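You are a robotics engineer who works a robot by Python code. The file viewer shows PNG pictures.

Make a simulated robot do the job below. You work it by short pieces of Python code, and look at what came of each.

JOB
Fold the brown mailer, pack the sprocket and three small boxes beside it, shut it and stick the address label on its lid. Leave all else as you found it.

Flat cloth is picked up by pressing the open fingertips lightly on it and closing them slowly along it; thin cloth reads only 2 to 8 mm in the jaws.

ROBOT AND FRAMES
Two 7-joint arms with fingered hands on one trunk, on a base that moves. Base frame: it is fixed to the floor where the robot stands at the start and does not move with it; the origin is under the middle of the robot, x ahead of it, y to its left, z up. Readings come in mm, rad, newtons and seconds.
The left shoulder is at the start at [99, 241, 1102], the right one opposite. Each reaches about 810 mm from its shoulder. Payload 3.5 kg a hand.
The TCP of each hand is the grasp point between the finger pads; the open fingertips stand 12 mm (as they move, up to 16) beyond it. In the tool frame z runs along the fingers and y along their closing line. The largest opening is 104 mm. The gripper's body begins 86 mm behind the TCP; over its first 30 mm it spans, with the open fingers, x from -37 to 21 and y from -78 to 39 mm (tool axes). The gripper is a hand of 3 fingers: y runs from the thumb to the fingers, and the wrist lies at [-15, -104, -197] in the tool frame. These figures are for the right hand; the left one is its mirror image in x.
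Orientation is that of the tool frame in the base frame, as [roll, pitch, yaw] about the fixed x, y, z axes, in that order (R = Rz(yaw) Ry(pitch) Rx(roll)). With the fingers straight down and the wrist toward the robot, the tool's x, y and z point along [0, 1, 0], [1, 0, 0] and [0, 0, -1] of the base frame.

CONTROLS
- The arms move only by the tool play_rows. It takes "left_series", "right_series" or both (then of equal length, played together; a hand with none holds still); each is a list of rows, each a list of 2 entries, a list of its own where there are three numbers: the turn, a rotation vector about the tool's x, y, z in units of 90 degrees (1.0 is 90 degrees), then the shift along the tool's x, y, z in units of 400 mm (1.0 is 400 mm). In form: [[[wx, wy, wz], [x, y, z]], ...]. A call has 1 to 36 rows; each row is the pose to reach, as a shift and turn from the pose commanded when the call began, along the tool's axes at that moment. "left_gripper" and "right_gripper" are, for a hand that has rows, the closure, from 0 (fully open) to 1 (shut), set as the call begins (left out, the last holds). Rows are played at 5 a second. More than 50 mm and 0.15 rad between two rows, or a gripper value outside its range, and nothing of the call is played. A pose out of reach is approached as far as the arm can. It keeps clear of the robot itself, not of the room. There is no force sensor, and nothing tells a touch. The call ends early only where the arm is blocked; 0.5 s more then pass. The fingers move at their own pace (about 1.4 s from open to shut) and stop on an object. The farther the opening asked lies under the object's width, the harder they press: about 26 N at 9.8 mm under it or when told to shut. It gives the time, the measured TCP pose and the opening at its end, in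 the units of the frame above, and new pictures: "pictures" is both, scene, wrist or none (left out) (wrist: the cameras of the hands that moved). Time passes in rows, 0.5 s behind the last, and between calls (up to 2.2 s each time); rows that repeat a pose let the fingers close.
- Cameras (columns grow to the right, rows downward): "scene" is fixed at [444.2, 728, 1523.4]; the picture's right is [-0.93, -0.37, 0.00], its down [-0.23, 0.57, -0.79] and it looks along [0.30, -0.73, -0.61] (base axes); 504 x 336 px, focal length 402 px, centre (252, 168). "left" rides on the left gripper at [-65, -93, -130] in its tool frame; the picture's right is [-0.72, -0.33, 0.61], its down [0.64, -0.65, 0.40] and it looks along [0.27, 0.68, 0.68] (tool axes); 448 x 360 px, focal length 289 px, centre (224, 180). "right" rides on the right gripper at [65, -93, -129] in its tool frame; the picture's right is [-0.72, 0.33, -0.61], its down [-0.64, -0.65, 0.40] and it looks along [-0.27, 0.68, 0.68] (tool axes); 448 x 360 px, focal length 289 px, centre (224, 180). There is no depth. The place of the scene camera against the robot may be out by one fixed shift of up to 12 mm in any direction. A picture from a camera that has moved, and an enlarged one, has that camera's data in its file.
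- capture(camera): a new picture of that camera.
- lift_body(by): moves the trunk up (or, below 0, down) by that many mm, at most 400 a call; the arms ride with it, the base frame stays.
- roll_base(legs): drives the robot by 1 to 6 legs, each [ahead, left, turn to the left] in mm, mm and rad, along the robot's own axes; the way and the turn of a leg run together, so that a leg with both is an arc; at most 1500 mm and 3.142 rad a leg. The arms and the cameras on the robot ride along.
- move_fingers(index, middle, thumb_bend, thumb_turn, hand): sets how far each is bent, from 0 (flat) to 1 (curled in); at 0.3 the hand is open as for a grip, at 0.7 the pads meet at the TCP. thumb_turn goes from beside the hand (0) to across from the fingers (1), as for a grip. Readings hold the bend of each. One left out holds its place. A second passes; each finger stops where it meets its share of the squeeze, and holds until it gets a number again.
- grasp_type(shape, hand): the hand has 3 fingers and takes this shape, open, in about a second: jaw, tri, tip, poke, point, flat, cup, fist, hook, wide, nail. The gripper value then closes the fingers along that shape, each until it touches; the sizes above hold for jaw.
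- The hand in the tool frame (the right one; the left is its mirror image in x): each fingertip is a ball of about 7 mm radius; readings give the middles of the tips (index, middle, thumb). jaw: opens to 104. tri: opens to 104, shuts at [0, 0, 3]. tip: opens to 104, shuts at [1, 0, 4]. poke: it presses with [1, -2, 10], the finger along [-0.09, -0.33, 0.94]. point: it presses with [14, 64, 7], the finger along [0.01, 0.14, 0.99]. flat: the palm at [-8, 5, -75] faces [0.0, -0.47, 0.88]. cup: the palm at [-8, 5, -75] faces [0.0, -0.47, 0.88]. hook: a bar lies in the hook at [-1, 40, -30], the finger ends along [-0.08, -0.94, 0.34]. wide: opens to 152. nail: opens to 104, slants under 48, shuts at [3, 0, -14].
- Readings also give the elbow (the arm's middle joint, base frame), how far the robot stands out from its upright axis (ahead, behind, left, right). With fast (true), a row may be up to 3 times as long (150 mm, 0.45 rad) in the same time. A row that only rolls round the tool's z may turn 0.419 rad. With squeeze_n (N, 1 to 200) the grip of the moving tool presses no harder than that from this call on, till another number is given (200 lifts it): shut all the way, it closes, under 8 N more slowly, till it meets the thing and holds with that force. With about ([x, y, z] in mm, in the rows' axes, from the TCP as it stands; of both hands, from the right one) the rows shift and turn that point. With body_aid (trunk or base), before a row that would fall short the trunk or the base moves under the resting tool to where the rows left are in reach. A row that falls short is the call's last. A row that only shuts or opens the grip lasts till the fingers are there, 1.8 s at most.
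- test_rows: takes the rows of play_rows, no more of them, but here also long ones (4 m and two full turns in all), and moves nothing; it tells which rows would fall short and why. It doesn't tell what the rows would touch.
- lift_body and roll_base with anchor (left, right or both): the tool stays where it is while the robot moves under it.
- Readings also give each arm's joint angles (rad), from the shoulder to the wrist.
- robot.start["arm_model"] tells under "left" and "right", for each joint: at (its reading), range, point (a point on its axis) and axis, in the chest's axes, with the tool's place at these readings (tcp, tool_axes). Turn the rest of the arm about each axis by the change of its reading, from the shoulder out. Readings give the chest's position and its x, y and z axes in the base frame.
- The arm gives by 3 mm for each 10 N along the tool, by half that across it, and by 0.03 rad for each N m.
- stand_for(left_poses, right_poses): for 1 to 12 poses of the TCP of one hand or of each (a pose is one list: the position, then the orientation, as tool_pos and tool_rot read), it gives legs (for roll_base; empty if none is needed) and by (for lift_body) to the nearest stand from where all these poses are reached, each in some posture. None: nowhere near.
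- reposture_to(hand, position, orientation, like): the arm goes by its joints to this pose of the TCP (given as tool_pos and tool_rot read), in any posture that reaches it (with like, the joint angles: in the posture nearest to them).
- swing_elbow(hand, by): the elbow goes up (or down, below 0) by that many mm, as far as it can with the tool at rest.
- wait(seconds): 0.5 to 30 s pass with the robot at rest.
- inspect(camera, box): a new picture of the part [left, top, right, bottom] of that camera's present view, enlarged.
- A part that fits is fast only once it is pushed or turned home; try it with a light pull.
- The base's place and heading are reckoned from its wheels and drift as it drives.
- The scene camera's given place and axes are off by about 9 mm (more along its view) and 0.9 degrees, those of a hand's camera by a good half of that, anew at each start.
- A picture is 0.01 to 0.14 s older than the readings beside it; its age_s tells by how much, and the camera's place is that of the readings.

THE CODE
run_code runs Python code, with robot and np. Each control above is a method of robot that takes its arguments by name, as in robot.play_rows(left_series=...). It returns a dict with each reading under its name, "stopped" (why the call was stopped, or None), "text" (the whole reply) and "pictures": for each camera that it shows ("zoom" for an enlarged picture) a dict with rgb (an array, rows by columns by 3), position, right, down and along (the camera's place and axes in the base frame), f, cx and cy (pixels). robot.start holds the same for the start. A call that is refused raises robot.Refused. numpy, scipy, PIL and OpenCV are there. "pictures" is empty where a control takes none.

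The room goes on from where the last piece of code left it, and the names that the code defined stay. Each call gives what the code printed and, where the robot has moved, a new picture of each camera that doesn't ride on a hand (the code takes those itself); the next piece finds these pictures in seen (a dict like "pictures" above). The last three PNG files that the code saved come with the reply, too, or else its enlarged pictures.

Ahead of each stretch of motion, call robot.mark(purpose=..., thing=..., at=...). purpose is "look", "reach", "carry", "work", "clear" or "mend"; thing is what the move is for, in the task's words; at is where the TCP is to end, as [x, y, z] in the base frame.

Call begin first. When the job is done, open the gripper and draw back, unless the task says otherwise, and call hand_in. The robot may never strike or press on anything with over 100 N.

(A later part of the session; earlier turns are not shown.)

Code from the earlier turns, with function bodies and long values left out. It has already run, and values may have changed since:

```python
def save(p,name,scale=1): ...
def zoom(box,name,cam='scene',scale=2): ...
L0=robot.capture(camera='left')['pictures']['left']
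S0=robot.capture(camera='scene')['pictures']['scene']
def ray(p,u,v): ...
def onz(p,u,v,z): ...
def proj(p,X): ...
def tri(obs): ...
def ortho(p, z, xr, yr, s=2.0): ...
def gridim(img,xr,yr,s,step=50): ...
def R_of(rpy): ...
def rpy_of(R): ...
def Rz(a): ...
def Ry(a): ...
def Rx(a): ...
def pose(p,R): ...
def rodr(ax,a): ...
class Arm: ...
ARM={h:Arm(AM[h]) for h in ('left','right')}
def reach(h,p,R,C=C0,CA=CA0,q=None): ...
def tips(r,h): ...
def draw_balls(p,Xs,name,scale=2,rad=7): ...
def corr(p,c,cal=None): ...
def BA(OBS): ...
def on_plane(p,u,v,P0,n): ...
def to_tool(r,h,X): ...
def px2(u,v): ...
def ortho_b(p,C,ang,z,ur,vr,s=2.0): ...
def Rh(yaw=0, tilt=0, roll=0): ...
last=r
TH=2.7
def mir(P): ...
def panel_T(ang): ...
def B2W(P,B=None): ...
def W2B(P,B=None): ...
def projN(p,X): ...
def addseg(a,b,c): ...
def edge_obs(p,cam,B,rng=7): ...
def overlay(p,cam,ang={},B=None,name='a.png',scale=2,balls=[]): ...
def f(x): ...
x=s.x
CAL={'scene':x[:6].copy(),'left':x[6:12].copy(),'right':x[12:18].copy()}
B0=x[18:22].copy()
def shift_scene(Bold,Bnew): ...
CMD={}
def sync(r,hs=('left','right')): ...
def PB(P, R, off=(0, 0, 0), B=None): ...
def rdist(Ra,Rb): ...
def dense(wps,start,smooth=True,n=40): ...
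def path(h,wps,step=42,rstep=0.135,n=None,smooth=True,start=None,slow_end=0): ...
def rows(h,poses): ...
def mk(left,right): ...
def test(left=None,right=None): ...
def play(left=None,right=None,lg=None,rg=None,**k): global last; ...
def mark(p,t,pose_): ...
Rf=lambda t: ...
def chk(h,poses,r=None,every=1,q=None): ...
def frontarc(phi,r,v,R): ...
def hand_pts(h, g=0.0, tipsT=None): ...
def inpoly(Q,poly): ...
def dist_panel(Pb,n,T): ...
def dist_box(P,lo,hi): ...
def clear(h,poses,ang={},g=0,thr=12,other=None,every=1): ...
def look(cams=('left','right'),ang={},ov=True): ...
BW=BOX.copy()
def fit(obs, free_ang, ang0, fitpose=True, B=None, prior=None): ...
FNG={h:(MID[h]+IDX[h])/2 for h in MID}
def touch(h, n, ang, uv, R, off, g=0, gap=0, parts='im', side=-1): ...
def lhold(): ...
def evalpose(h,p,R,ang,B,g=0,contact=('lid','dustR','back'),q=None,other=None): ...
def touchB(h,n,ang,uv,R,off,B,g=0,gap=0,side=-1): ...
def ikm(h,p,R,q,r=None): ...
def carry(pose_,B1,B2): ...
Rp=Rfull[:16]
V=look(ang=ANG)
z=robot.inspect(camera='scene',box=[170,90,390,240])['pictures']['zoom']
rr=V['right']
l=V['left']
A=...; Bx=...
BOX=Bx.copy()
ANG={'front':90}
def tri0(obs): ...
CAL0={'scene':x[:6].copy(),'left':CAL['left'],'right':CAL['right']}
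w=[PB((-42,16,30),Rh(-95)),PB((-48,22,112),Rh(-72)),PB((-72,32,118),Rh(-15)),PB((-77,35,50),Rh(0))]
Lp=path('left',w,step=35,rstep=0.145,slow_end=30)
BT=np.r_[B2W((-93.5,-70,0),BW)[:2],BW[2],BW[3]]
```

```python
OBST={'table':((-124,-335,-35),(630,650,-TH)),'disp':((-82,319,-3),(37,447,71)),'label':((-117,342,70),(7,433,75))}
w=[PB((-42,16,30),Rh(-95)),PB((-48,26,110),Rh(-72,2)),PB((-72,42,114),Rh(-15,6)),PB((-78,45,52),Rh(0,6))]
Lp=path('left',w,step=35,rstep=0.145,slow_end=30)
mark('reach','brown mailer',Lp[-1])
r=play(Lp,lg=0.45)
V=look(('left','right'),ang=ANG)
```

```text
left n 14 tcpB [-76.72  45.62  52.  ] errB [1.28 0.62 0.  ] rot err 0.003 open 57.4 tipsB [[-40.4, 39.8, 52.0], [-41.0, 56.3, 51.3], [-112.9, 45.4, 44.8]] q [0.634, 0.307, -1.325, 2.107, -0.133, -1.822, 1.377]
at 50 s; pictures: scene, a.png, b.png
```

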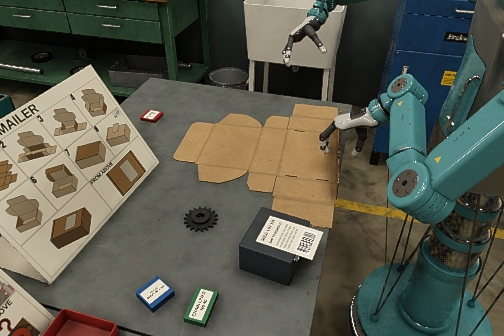

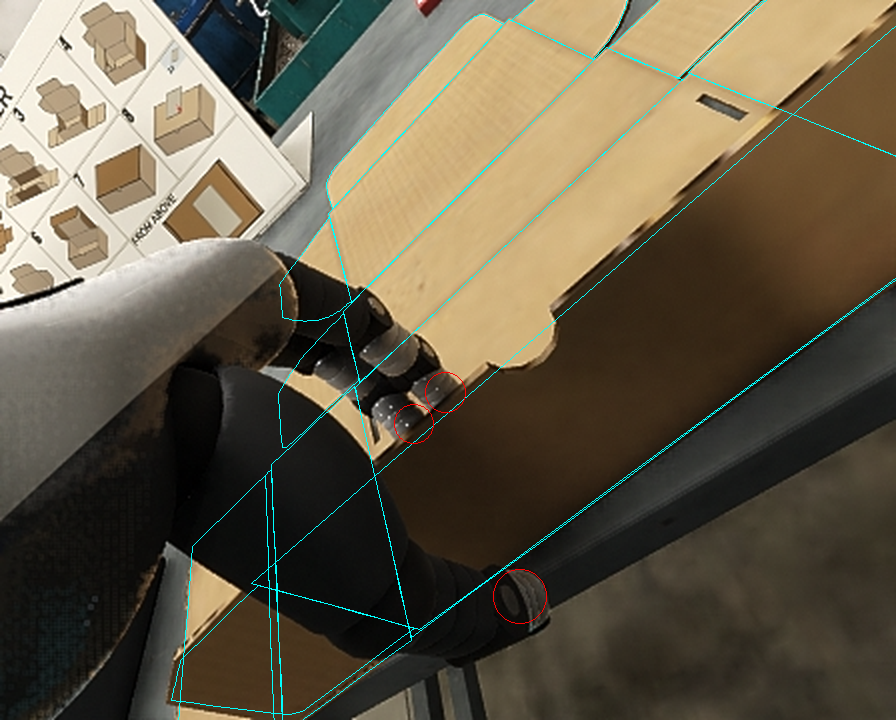

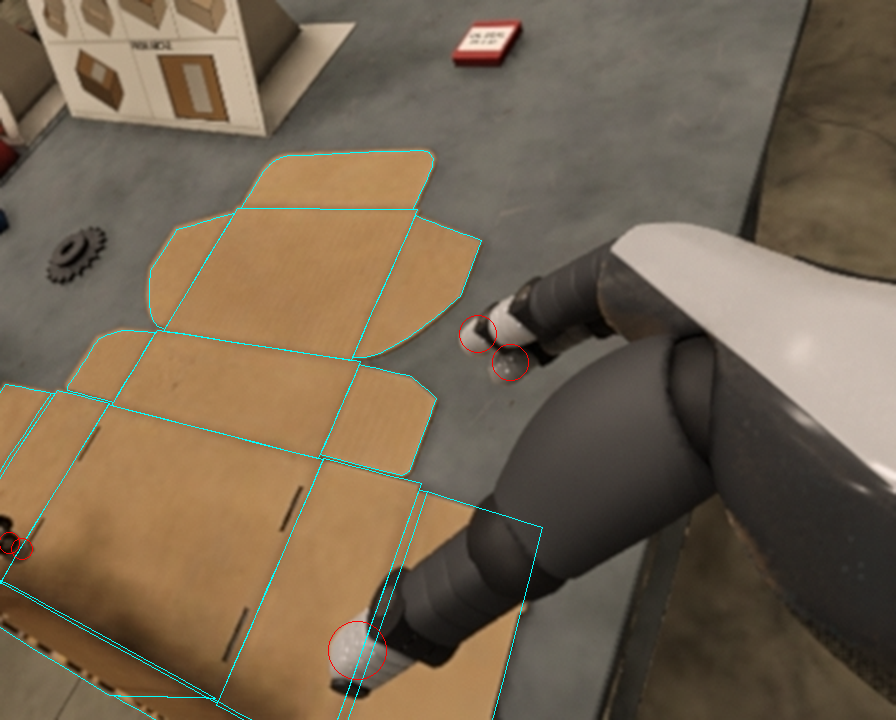

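```python
_pT=panel_T
def panel_T(ang):
    T=_pT(ang); t=ang.get('tilt',0)
    if t:
        Rr=Ry(-t); c=np.array([ang.get('ue',-30.5),0,-TH])
        T={n:(Rr@R,Rr@(p-c)+c) for n,(R,p) in T.items()}
    return T
l0=CMD['left']; mark('reach','brown mailer',l0)
r=play([l0],lg=1.0)
Lp=path('left',[carry(l0,BOX,BT)],step=14)
Rins=Ry(-12)@Rh(-93,-80)
Rp=path('right',[PB((195,-232,60),Ry(-15)@Rins,FNG['right'],BT),PB((192,-215,18),Rins,FNG['right'],BT)],step=35,rstep=0.14,slow_end=30)
Bo=BOX.copy(); BOX=BT.copy(); clear('right',Rp,ANG,thr=15); t=test(Lp,Rp); BOX=Bo
mark('carry','brown mailer',Lp[-1])
r=play(Lp,Rp); BOX=BT.copy(); ANG={'front':92}
V=look(ang=ANG)
z=robot.inspect(camera='scene',box=[170,80,390,230])['pictures']['zoom']; overlay(z,'scene',ANG,name='c.png')
```

```text
left n 1 tcpB [-76.66  45.41  51.7 ] errB [ 1.34  0.41 -0.3 ] rot err 0.004 open 1.2 tipsB [[-69.7, 40.5, 49.0], [-68.7, 56.2, 51.2], [-81.3, 45.8, 48.9]] q [0.634, 0.307, -1.325, 2.107, -0.133, -1.82, 1.377]
r 10 ['table/m 9']
TEST 6 11 left hand would fall short: row 4, 5, 6, 7, 8, 9, 10, 11 (row 4: the arm would meet the robot's body; short by 13.0 mm and 0.017 rad; the last pose is in reach with the trunk moved by 100.0 mm; with body_aid the robot looks for a place from which the rows are in reach)
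left fingertips at the last pose, as now bent (base frame): [[499.0, -226.0, 901.0], [499.0, -210.0, 903.0], [488.0, -222.0, 902.0]]
right fingertips at the last pose, as now bent (base frame): [[795.0, -454.0, 873.0], [779.0, -454.0, 868.0], [764.0, -437.0, 985.0]]
left n 6 tcpB [-108.37   18.91   51.6 ] errB [31.44 27.34 -0.4 ] rot err 0.056 open 0.8 tipsB [[-101.7, 13.7, 48.9], [-100.6, 30.0, 49.5], [-113.0, 19.5, 48.8]] q [0.609, 0.223, -1.388, 2.103, -0.19, -1.873, 1.375]
right n 11 tcpB [  64.09 -297.15  152.  ] errB [-30.74 -11.14  76.54] rot err 0.771 open 104.0 tipsB [[112.5, -299.4, 118.9], [101.7, -304.7, 106.0], [17.8, -288.0, 188.9]] q [1.306, 1.009, -1.559, 1.107, 2.505, -0.96, 0.464]
at 54 s; pictures: scene, a.png, b.png, c.png
```

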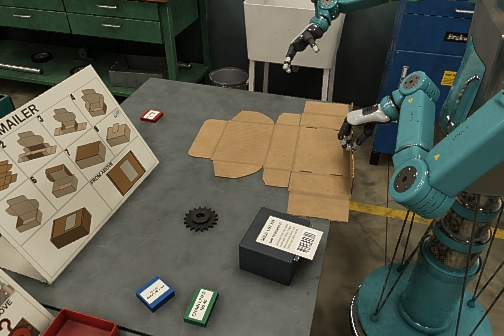

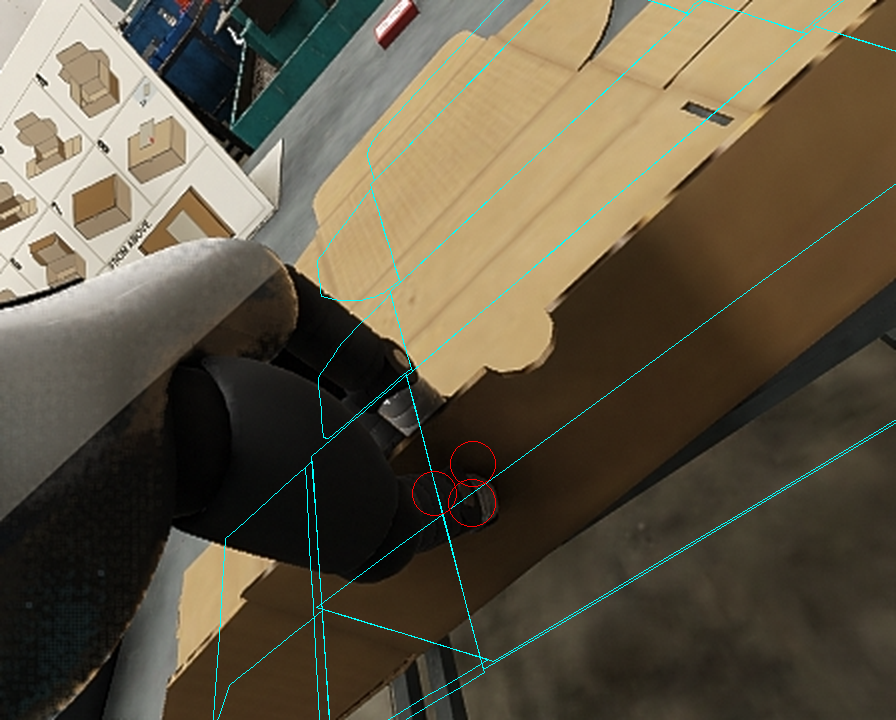

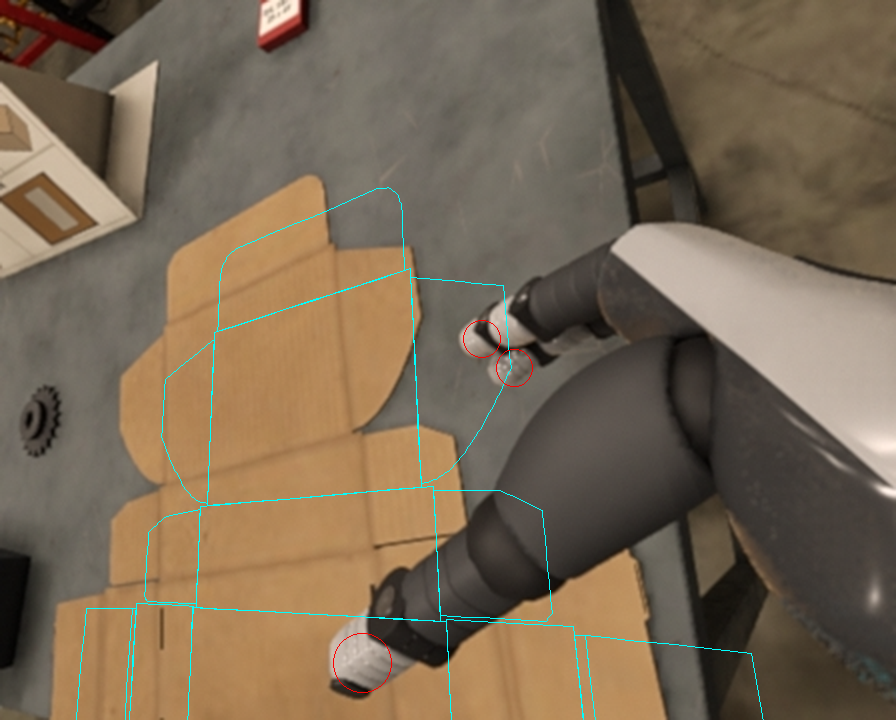

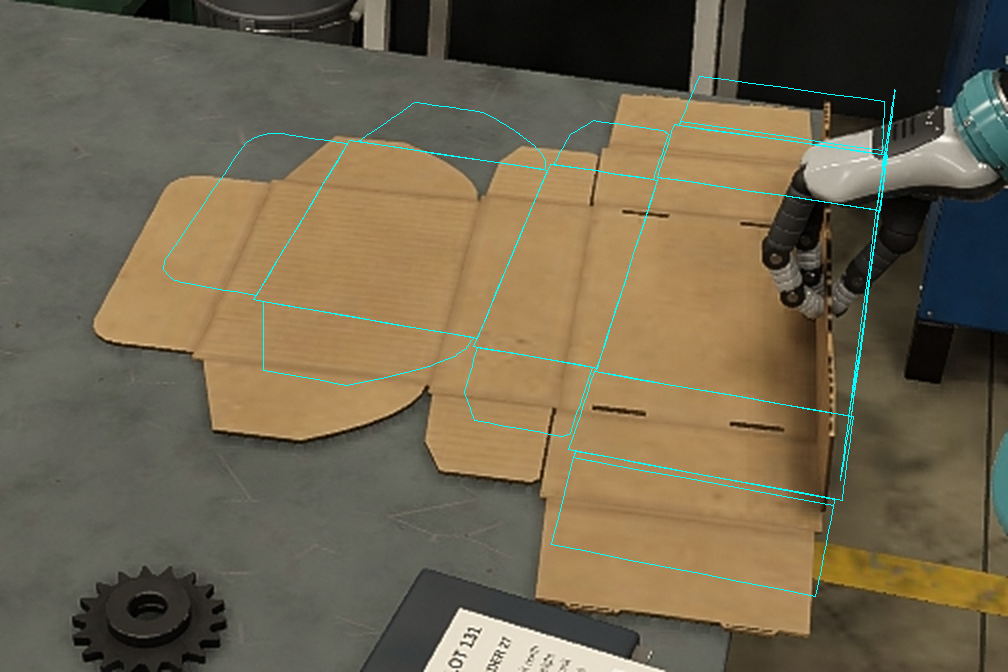

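```python
sync(last)
_play=play
def play(left=None,right=None,force=False,**k):
    t=robot.test_rows(**mk(left,right))
    if not t['text'].startswith('every row') and not force: raise RuntimeError(t['text'][:600])
    return _play(left,right,**k)
rr=V['right']; l=V['left']
Bx,A=fit([(z,'scene',619,411,'base',(40,111.5)),(z,'scene',756,427,'base',(-40,111.5)),(z,'scene',645,214,'base',(40,-111.5)),(z,'scene',333,136,'dustR',(271,-175)),(z,'scene',213,430,'dustL',(271,175)),(z,'scene',621,95,'rollR',(70.5,-278.5)),(z,'scene',535,598,'rollL',(70.5,278.5)),
 (rr,'right',411,247,'dustR',(271,-175)),(rr,'right',629,548,'rollR',(70.5,-278.5)),
 (l,'left',550,308,'front',(-154,-10,-1.3)),(l,'left',706,114,'base',(40,-111.5))],['front'],{'front':92},B=Bo)
overlay(z,'scene',A,Bx,'c.png')
print(W2B(tips(last,'left'),Bx), W2B(last['left_tool_pos'],Bx)); print(last['text'])
```

```text
B [ 598.16 -218.71   11.36  852.8 ] in table frame [-66.12 -31.78   0.  ] 5.63183801951319 {'front': 97.1} res [-0.12  0.05 -0.25  0.05 -0.34 -0.54  1.11 -0.17  0.18  0.69 -1.27 -0.7  -0.01  0.73  1.78  2.34  0.82 -8.96 -1.33  0.84  0.65  0.77]
[[-66.04  39.22  48.9 ]
 [-65.01  55.49  49.47]
 [-77.36  45.    48.8 ]] [-72.74  44.4   51.6 ]
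clock: 53.9
left_tool_pos: [518.1, -189.5, 904.4]
left_tool_rot: [3.037, -0.002, 1.727]
left_opening: 0.8
left_shape: jaw
left_bend: [0.7, 0.71, 0.71, 1.0]
left_fingertips: [[-4.9, 6.6, 3.4], [11.4, 7.0, 2.9], [0.4, -4.9, 2.3]]
left_joint angles: [0.609, 0.223, -1.388, 2.103, -0.19, -1.873, 1.375]
left_elbow: [355.6, 72.8, 1015.5]
left hand out of reach, approached as far as the arm can: row 4 (row 4: the arm would meet the robot's body; short by 14.0 mm and 0.017 rad)
right_tool_pos: [749.2, -465.6, 1004.8]
right_tool_rot: [-2.025, -0.797, 0.635]
right_opening: 104.0
right_shape: jaw
right_bend: [0.3, 0.3, 0.3, 0.97]
right_fingertips: [[6.3, 58.3, 3.4], [-11.3, 58.7, 3.3], [-0.2, -59.9, 1.8]]
right_joint angles: [1.306, 1.009, -1.559, 1.107, 2.505, -0.96, 0.464]
right_elbow: [448.6, -682.9, 1212.1]
left joints allow a turn about the tool's z of: [4.887, -0.349]
right joints allow a turn about the tool's z of: [1.047, -1.047]
trunk travel left (down, up): [-370.0, 384.0]
robot x, y, heading: [182.2, -228.6, 0.102]
stands out: [606.0, 240.0, 344.0, 552.0]
chest position: [207.2, -224.2, 1275.2]
chest axes: [[0.9914, 0.1045, -0.079], [-0.1048, 0.9945, 0.0001], [0.0786, 0.0082, 0.9969]]
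at 54 s; pictures: c.png
```

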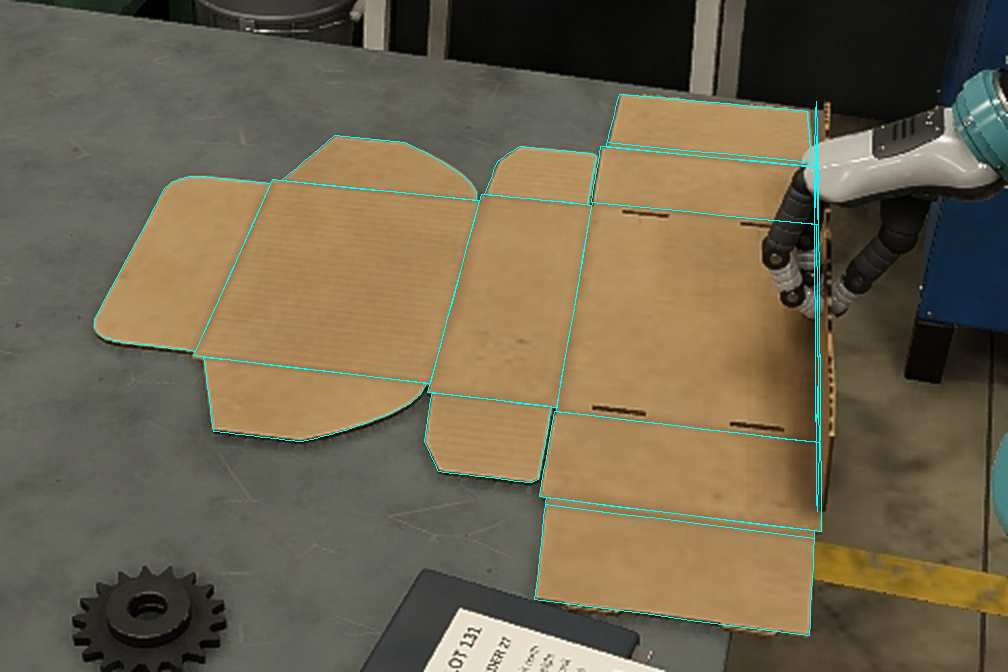

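```python
BOX=Bx.copy(); ANG={'front':93}
def fake(da,dl,th,dz=0,r=None):
    r=last if r is None else r
    x,y,hd=r['robot x, y, heading']; o=np.array([x,y,0]); o2=o+Rz(np.degrees(hd))@[da,dl,0]; Rr=Rz(th)
    f=dict(r); f['chest position']=o2+Rr@(np.array(r['chest position'])-o)+[0,0,dz]; f['chest axes']=(Rr@np.array(r['chest axes']).T).T; f['robot x, y, heading']=[o2[0],o2[1],hd+np.radians(th)]; return f
def armpts(h,q,r):
    C=np.array(r['chest position']);CA=np.array(r['chest axes']).T; return C+ARM[h].fk(q)[2]@CA.T
def bodyd(h,q,r):
    P=armpts(h,q,r); S=np.linspace(P[3],P[5],12); return np.linalg.norm(S[:,:2]-r['robot x, y, heading'][:2],axis=1).min()
print(bodyd('left',last['left_joint angles'],last), W2B(armpts('left',last['left_joint angles'],last),BW))
ue=-30.5
def tiltp(P,t): 
    c=np.array([ue,0,-TH]); return Ry(-t)@(np.array(P,float)-c)+c
lpose=PB(tiltp((-73,44,52),14),Rh(-3,6),B=BT)
rposes=[PB((192,-112,18),Ry(-b)@Rh(-93,-80),FNG['right'],BT) for b in (12,25,35)]
for c in [(0,0,0),(-50,-45,0),(-50,-70,0),(-50,-70,8),(-50,-70,15),(-60,-90,10)]:
    f=fake(*c); q,m=ikm('left',*lpose,last['left_joint angles'],f)
    print(c,'L %.2f %.0f'%(m,bodyd('left',q,f)),[ '%.2f q4 %.2f'%(lambda t:(t[1],t[0][3]))(ikm('right',*p,last['right_joint angles'],f)) for p in rposes])
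```

```text
212.36248666547837 [[-436.63  175.35  420.84]
 [-436.97  242.35  420.84]
 [-392.45  262.58  344.75]
 [-280.81  282.31  164.31]
 [-266.07  190.25  172.78]
 [-269.01   12.57  237.97]
 [-231.6    14.61  197.72]]
(0, 0, 0) L 0.19 179 ['0.59 q4 1.05', '0.60 q4 1.26', '0.57 q4 1.34']
(-50, -45, 0) L 0.30 233 ['0.59 q4 0.65', '0.61 q4 0.98', '0.61 q4 1.10']
(-50, -70, 0) L 0.33 238 ['0.60 q4 0.68', '0.63 q4 1.00', '0.63 q4 1.12']
(-50, -70, 8) L 0.40 238 ['0.58 q4 1.00', '0.61 q4 1.22', '0.59 q4 1.31']
(-50, -70, 15) L 0.46 238 ['0.55 q4 1.19', '0.57 q4 1.37', '0.52 q4 1.45']
(-60, -90, 10) L 0.45 254 ['0.58 q4 1.00', '0.61 q4 1.22', '0.59 q4 1.31']
at 54 s; pictures: none, as the robot has not moved
```

```python
mark('carry','brown mailer',CMD['left'])
r=robot.roll_base(legs=[[-45.,-65.,0.07]],anchor='left'); last=r; print(r['stopped'],r['robot x, y, heading'],W2B(r['left_tool_pos']),W2B(r['right_tool_pos']),r['left_joint angles']); sync(r)
l1=PB((-73,44,52),Rh(-3,6),B=BT)
Lp=path('left',[l1],step=12,rstep=0.03)
Rins=Ry(-20)@Rh(-93,-80)
Rp=path('right',[PB((185,-235,70),Ry(-12)@Rins,FNG['right'],BT),PB((192,-215,22),Rins,FNG['right'],BT)],step=35,rstep=0.14,slow_end=30)
Bo=BOX.copy(); BOX=BT.copy(); clear('right',Rp,ANG,thr=15); BOX=Bo
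mark('carry','brown mailer',Lp[-1])
r=play(Lp,Rp); BOX=BT.copy()
V=look(ang=ANG)
z=robot.inspect(camera='scene',box=[170,80,390,230])['pictures']['zoom']; overlay(z,'scene',ANG,name='c.png')
```

```text
None [148.9, -299.9, 0.174] [-70.39  45.46  51.  ] [  75.22 -297.53  152.6 ] [0.672, 0.386, -1.297, 2.108, -0.044, -1.686, 1.295]
r 6 ['table/m 11']
left n 4 tcpB [-99.09  14.3   53.8 ] errB [ 0.24 -1.31  1.8 ] rot err 0.003 open 0.1 tipsB [[-93.3, 7.3, 50.0], [-89.9, 24.4, 50.8], [-104.3, 15.3, 51.4]] q [0.658, 0.332, -1.358, 2.135, -0.077, -1.695, 1.262]
right n 7 tcpB [ 123.89 -258.86   76.2 ] errB [ 1.54  1.05 -1.38] rot err 0.005 open 104.0 tipsB [[148.4, -268.2, 23.7], [132.1, -265.9, 17.3], [105.6, -245.0, 131.6]] q [1.197, 0.796, -1.573, 0.929, 2.466, -0.833, 1.126]
at 58 s; pictures: scene, a.png, b.png, c.png
```

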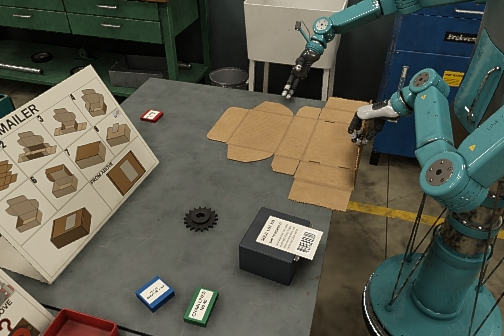

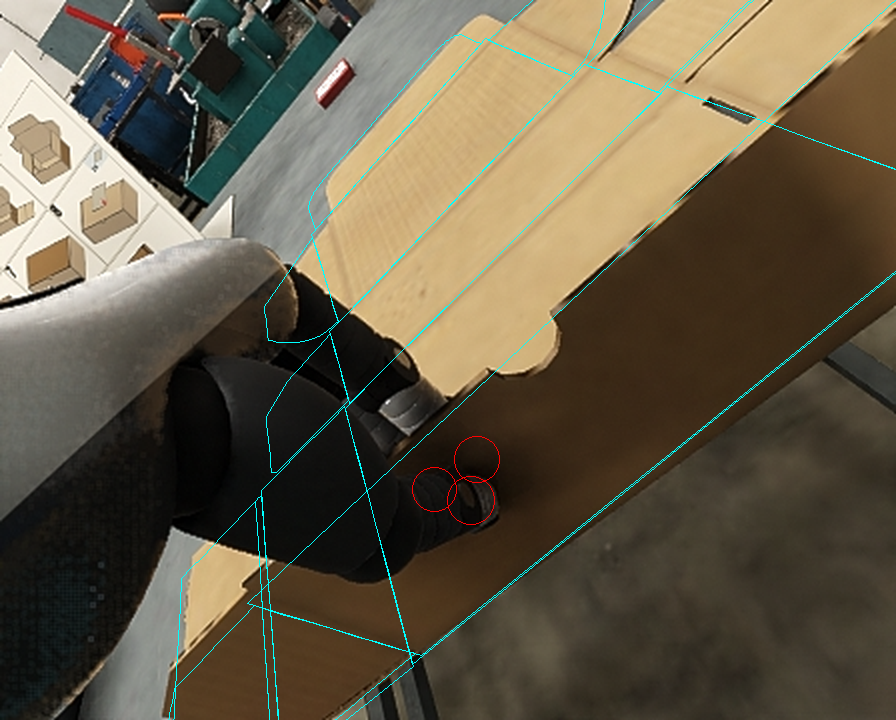

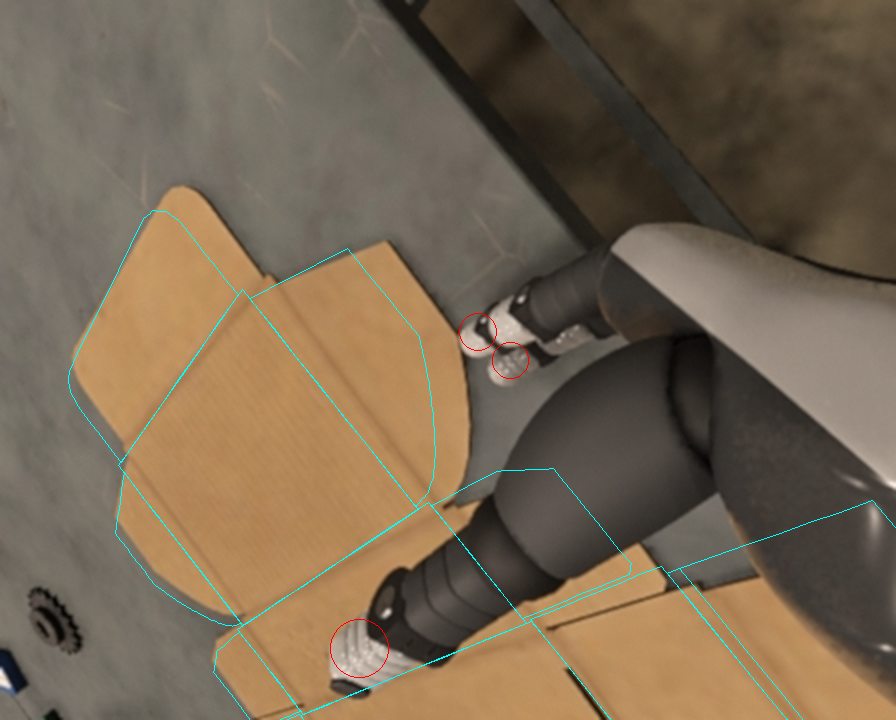

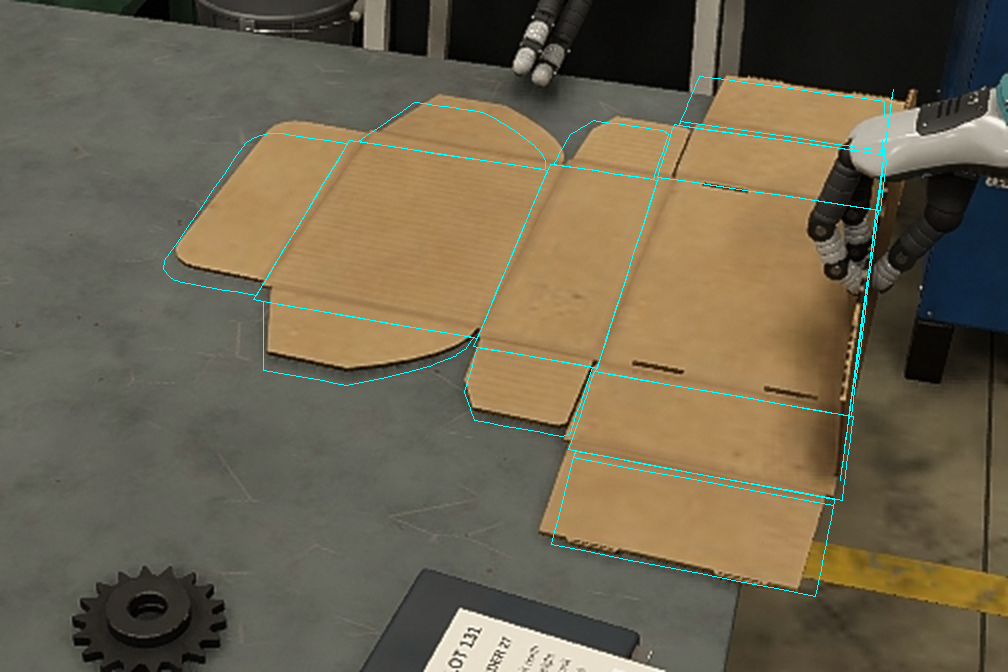

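```python
rr=V['right']; l=V['left']
Bh,A=fit([(rr,'right',388,241,'dustR',(271,-175)),(rr,'right',272,276,'lid',(301.5,-106)),(rr,'right',117,527,'dustL',(271,175)),(rr,'right',549,628,'base',(78,-116)),(rr,'right',213,655,'earBL',(136,186)),
 (l,'left',728,110,'base',(40,-111.5)),(l,'left',686,81,'base',(78,-116)),(l,'left',597,58,'lid',(155,-107)),(l,'left',550,314,'front',(-154,10,-1.3)),(l,'left',488,369,'front',(-154,28,-1.3))][:8],[],{'front':92})
Bs,A=fit([(z,'scene',658,368,'base',(40,111.5)),(z,'scene',790,393,'base',(-40,111.5)),(z,'scene',726,188,'base',(40,-111.5)),(z,'scene',440,95,'dustR',(271,-175)),(z,'scene',268,350,'dustL',(271,175)),(z,'scene',727,75,'rollR',(70.5,-278.5)),(z,'scene',540,530,'rollL',(70.5,278.5))],[],{'front':92})
overlay(z,'scene',ANG,Bs,'c.png'); overlay(l,'left',ANG,Bh,'a.png'); overlay(rr,'right',ANG,Bh,'b.png')
print(W2B(last['left_tool_pos'],Bh))
```

```text
B [ 573.42 -264.21    2.48  852.8 ] in table frame [-95.28 -74.59   0.  ] -3.24847387600659 {} res [ 0.18 -0.28 -0.76 -0.09 -0.67 -7.81  0.12  0.46  1.03  3.12 -0.08  0.25 -0.12 -0.22  0.16  0.63]
B [ 569.93 -265.19    2.73  852.8 ] in table frame [-98.85 -75.22   0.  ] -2.9978789008395648 {} res [ 0.38 -0.15 -0.04  0.97 -0.06 -0.29  0.22 -1.28  0.46  0.56 -0.35 -0.33 -0.67  0.17]
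[-73.42  43.22  53.8 ]
at 58 s; pictures: c.png, a.png, b.png
```

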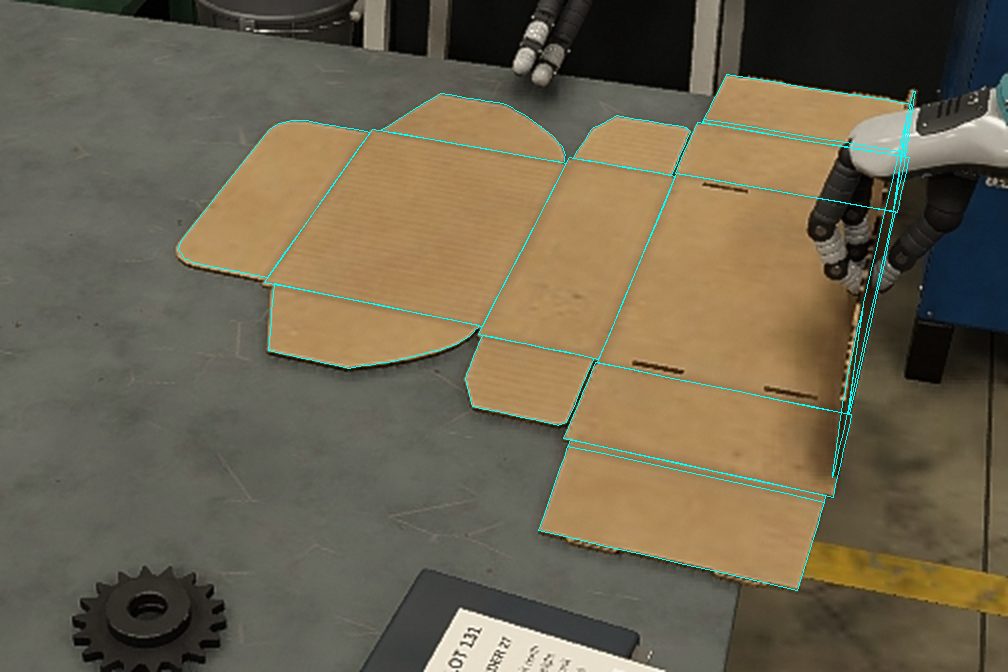

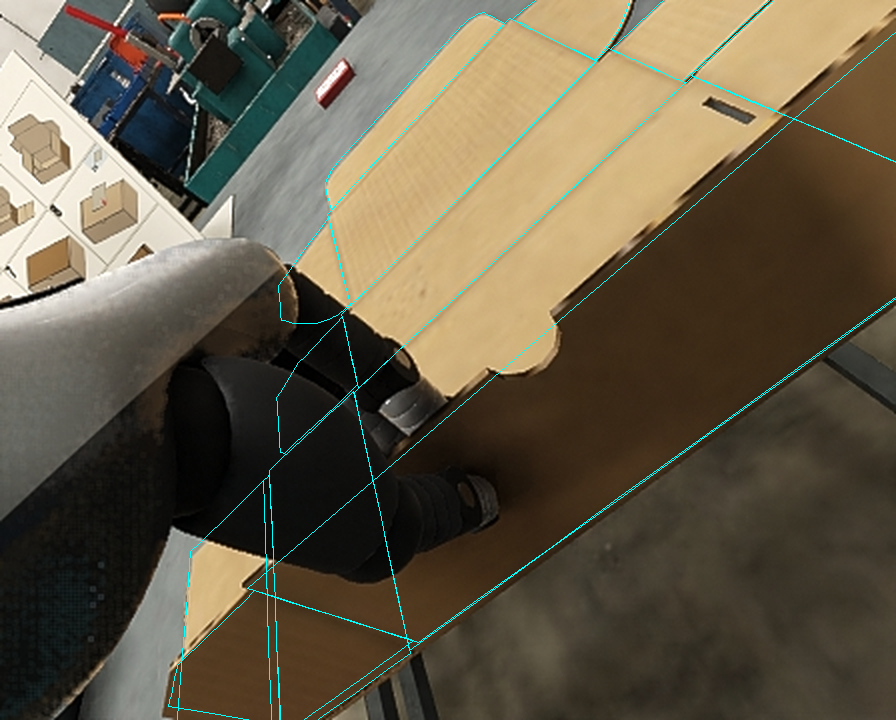

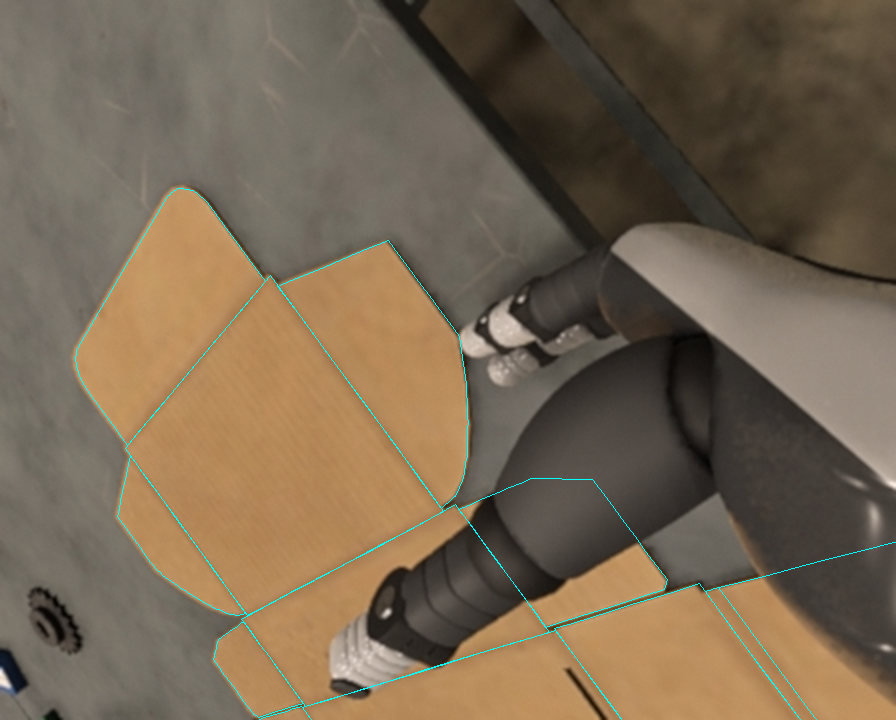

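```python
def redrift(Bs,Bh):
    global BW
    shift_scene(Bs,Bh); BW=np.r_[B2W(W2B([BW[0],BW[1],BW[3]],Bs),Bh)[:2],BW[2]+Bh[2]-Bs[2],BW[3]]
redrift(Bs,Bh); BOX=Bh.copy()
def lever(pose_,t,tr):
    c=np.array([-124,0,-TH]); P=Ry(-t)@(W2B(pose_[0],BW)-c)+c
    return (B2W(P,BW),Rz(BW[2])@Ry(-tr)@Rz(-BW[2])@pose_[1])
l0=CMD['left']; Lp=[lever(l0,t,t*0.4) for t in (3,6,9,12,15)]
mark('work','brown mailer',Lp[-1])
r=play(Lp); ANG={'front':93,'tilt':13,'ue':-25}
V=look(ang=ANG)
z=robot.inspect(camera='scene',box=[190,60,390,210])['pictures']['zoom']; overlay(z,'scene',ANG,name='c.png')
```

```text
left n 5 tcpB [-86.39  41.88  40.4 ] errB [ 0.03 -1.94  2.24] rot err 0.005 open 0.2 tipsB [[-79.2, 36.0, 37.3], [-79.2, 52.3, 40.0], [-91.4, 42.1, 37.7]] q [0.6, 0.356, -1.457, 2.142, -0.279, -1.655, 1.328]
at 59 s; pictures: scene, a.png, b.png, c.png
```

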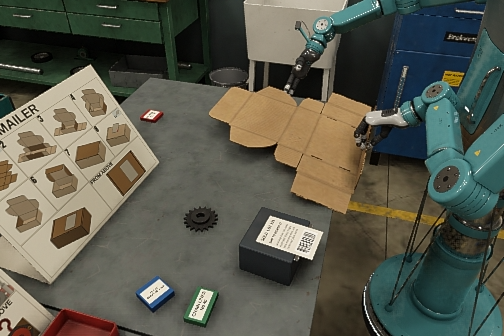

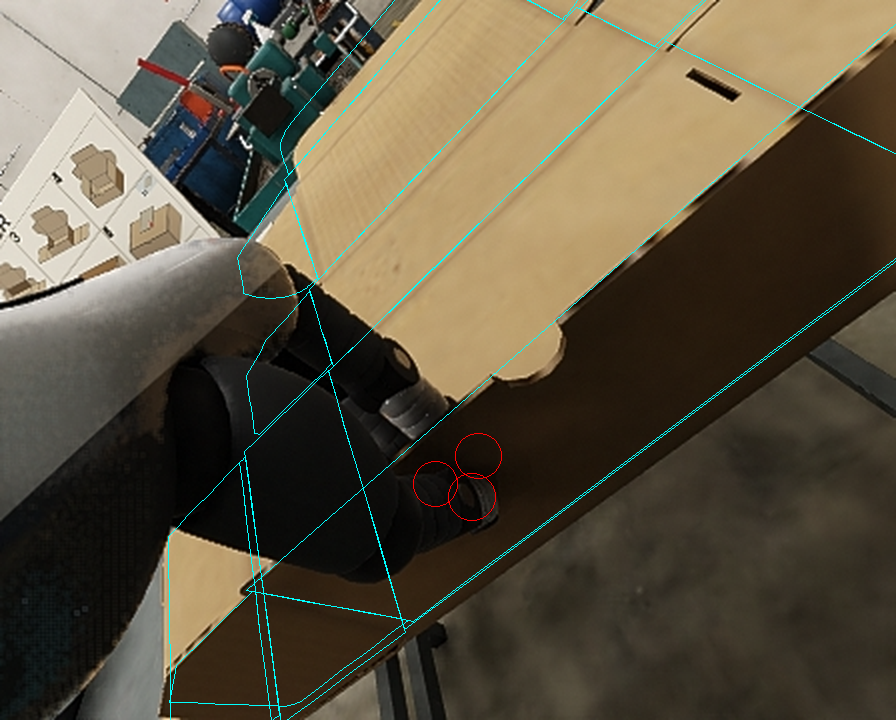

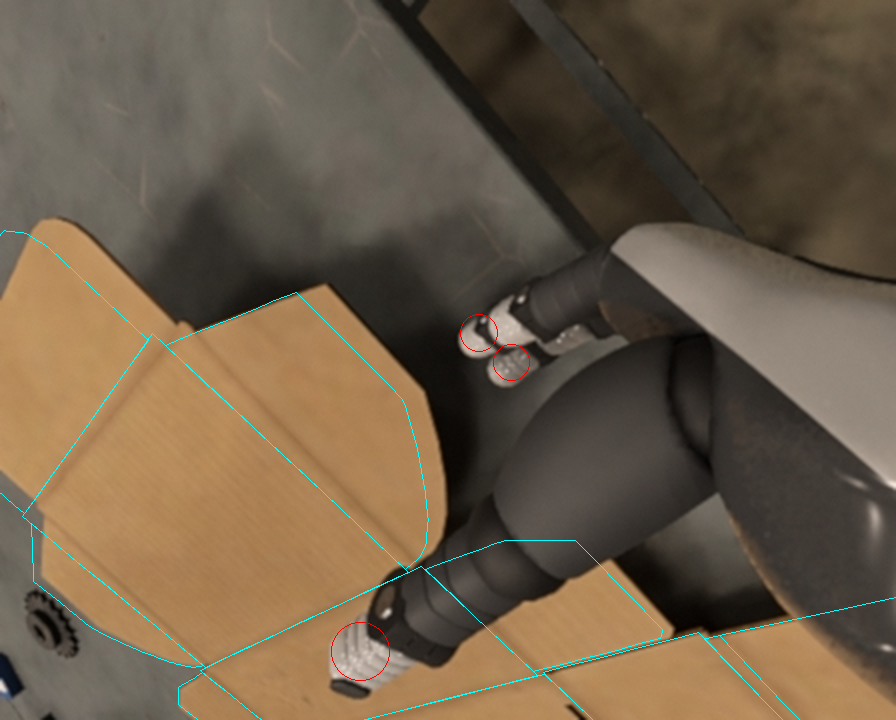

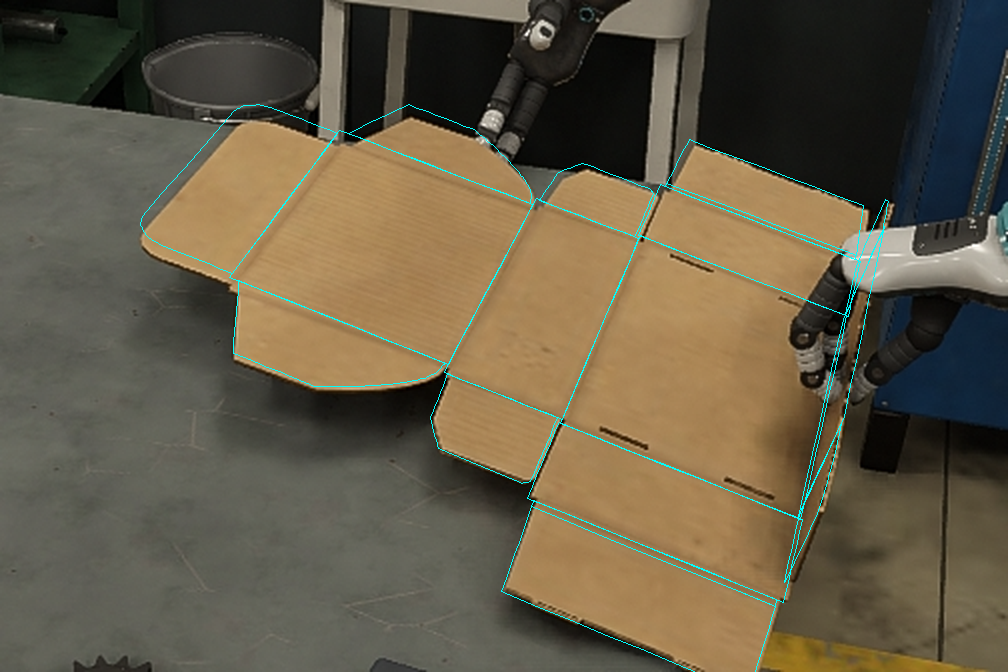

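```python
Rp=path('right',[PB((187,-175,18),Ry(-20)@Rh(-91,-83),FNG['right']),PB((187,-118,18),Ry(-20)@Rh(-90,-86),FNG['right']),PB((186,-114,36),Ry(-20)@Rh(-90,-93),FNG['right'])],step=20,slow_end=15)
clear('right',Rp,{'front':93,'tilt':12,'ue':-17,'back':-1.5,'lid':-1.5},thr=10)
mark('reach','brown mailer',Rp[-1])
r=play(right=Rp)
V=look(('right',),ang=ANG)
z=robot.inspect(camera='scene',box=[190,60,390,210])['pictures']['zoom']; overlay(z,'scene',ANG,name='c.png')
```

```text
r 0 ['table/m 8']
r 1 ['table/m 7']
r 2 ['dustR/i 7', 'table/m 7']
r 3 ['dustR/i 1', 'table/m 6']
r 4 ['lid/i 7', 'dustR/i -7']
r 5 ['lid/i 1', 'dustR/i -9']
right n 6 tcpB [ 166.18 -119.38   90.4 ] errB [-2.13  1.17 -1.08] rot err 0.005 open 104.0 tipsB [[191.7, -113.9, 38.1], [175.6, -113.3, 31.6], [145.5, -120.4, 146.6]] q [1.075, 0.737, -1.398, 1.009, 2.496, -0.829, 1.093]
at 61 s; pictures: scene, a.png, c.png
```

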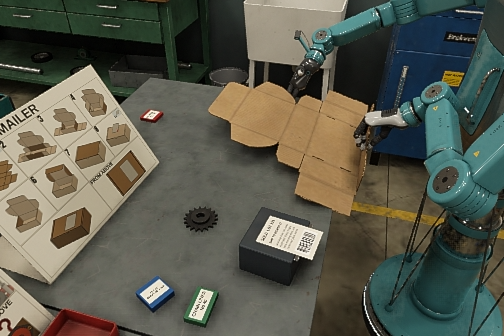

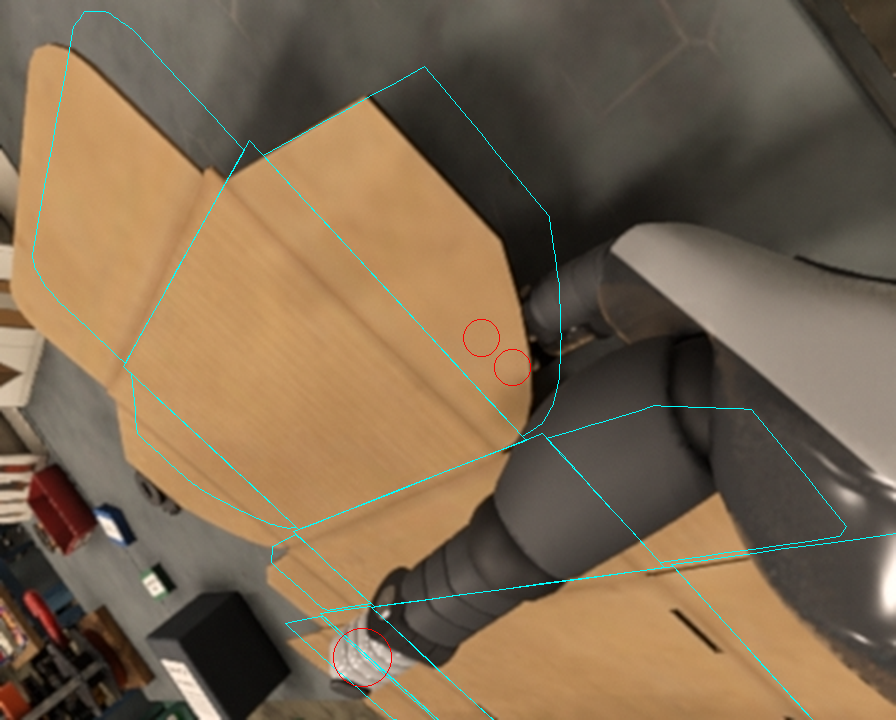

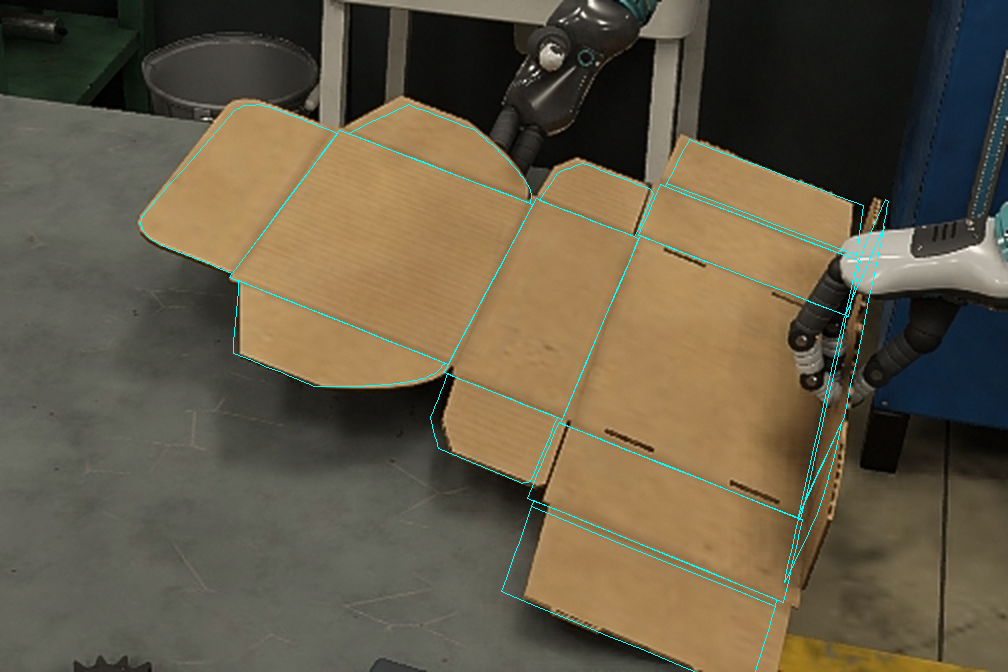

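```python
rr=V['right']
Bx,A=fit([(z,'scene',630,441,'base',(40,111.5)),(z,'scene',754,492,'base',(-40,111.5)),(z,'scene',685,257,'base',(40,-111.5)),(z,'scene',402,96,'dustR',(271,-175)),(z,'scene',239,354,'dustL',(271,175)),(z,'scene',682,135,'rollR',(70.5,-278.5)),(z,'scene',525,595,'rollL',(70.5,278.5)),
 (rr,'right',367,97,'dustR',(271,-175)),(rr,'right',500,240,'dustR',(218.5,-175)),(rr,'right',207,169,'lid',(301.5,-106)),(rr,'right',696,630,'base',(40,-111.5)),(rr,'right',647,574,'base',(78,-116))],['tilt','back','lid','dustR'],dict(ANG))
overlay(rr,'right',A,Bx,'a.png'); BOX=Bx.copy(); ANG=A
print(W2B(last['left_tool_pos']),W2B(tips(last,'right')))
w=[PB((-90,42,100),Rh(-4,10)),PB((-45,25,128),Rh(-8,8)),PB((20,-5,90),Rh(-10,5)),PB((30,-12,30),Rh(-10,3))]
Lp=path('left',w,step=35,slow_end=20)
t=test(Lp); clear('left',Lp,ANG,g=[0.5]*4+[1.0]*30,thr=12,other=([CMD['right']],0))
```

```text
B [ 571.85 -261.51    4.56  852.8 ] in table frame [-100.15  -72.38    0.  ] -0.9162793609284625 {'tilt': 16.5, 'back': -3.0, 'lid': 0.9, 'dustR': 2.2} res [ 0.09 -0.72 -0.48  0.65 -0.3   0.44 -0.08 -0.11  1.59 -0.21 -1.67 -0.23 -0.44  0.01  0.12  0.16  0.38  0.19  1.29  0.55  0.02 -0.16 -0.14  0.16]
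[-84.2   43.04  39.7 ] [[ 188.8  -123.62   38.07]
 [ 172.67 -122.4    31.59]
 [ 142.38 -128.46  146.64]]
TEST 9 0 left hand would fall short: row 1, 2 (row 1: the arm would meet the robot's body; short by 25.0 mm and 0.017 rad; another posture of the arm reaches the last pose; with body_aid the robot looks for a place from which the rows are in reach)
left fingertips at the last pose, as now bent (base frame): [[608.0, -278.0, 880.0], [611.0, -262.0, 882.0], [597.0, -271.0, 882.0]]
l 8 ['base/m -0']
at 61 s; pictures: scene, a.png
```

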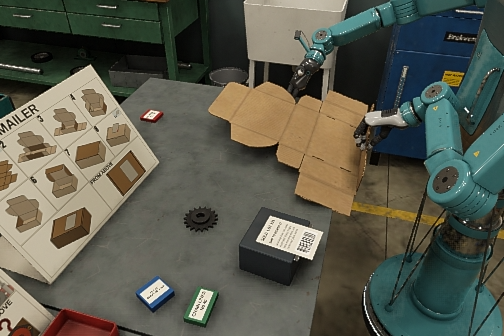

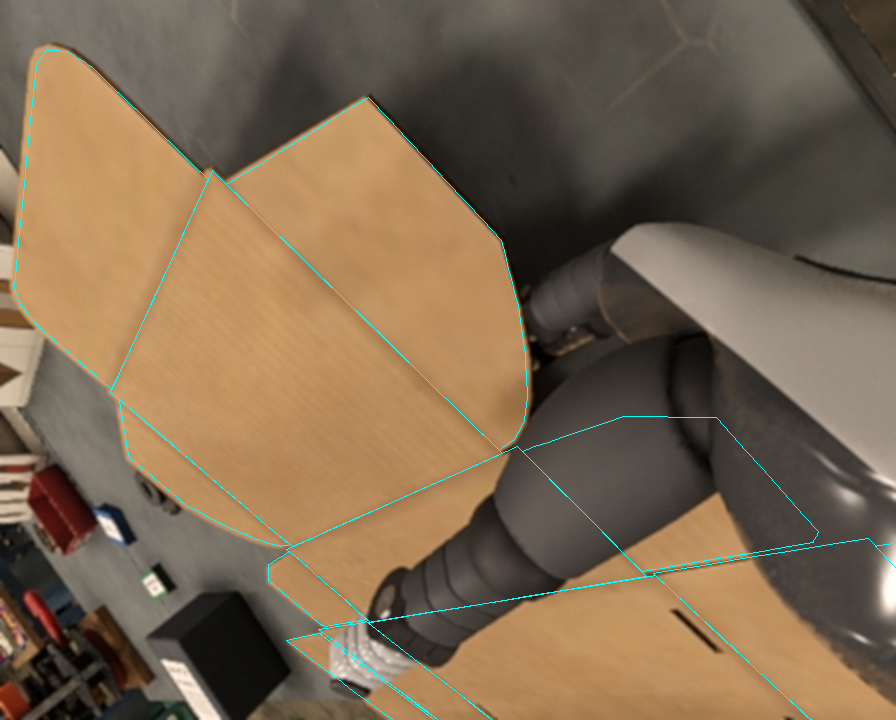

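```python
w=[PB((-86,45,70),Rh(-8,4)),PB((-80,45,98),Rh(-14,0)),PB((-30,28,112),Rh(-18,0))]
Lp=[CMD['left']]*2+path('left',w,step=35)
clear('left',Lp[2:],ANG,g=0.45,thr=10)
mark('clear','brown mailer',Lp[-1])
r=play(Lp,lg=0.45)
Lp=path('left',[PB((15,0,85),Rh(-18,2)),PB((28,-12,30),Rh(-15,3))],step=32)+[PB((29,-12,w_),Rh(-15,3)) for w_ in (20,12,6,3)]
mark('reach','brown mailer',Lp[-1])
r=play(Lp,lg=1.0)
ANG={'front':93,'back':18}
V=look(ang=ANG)
z=robot.inspect(camera='scene',box=[190,60,390,210])['pictures']['zoom']; overlay(z,'scene',ANG,name='c.png')
```

```text
left n 6 tcpB [-29.98  25.97 115.4 ] errB [ 0.02 -2.03  3.4 ] rot err 0.007 open 55.6 tipsB [[1.8, 10.4, 111.4], [7.8, 25.1, 111.0], [-64.1, 37.0, 112.6]] q [0.869, 0.298, -1.19, 2.077, 0.367, -1.627, 0.963]
left n 8 tcpB [ 28.03 -16.47  12.9 ] errB [-0.97 -4.47  9.9 ] rot err 0.006 open 1.2 tipsB [[30.8, -23.9, 9.7], [37.4, -7.1, 9.4], [14.8, -13.3, 8.8]] q [0.792, 0.152, -1.281, 1.602, 0.164, -1.25, 0.983]
at 67 s; pictures: scene, a.png, b.png, c.png
```

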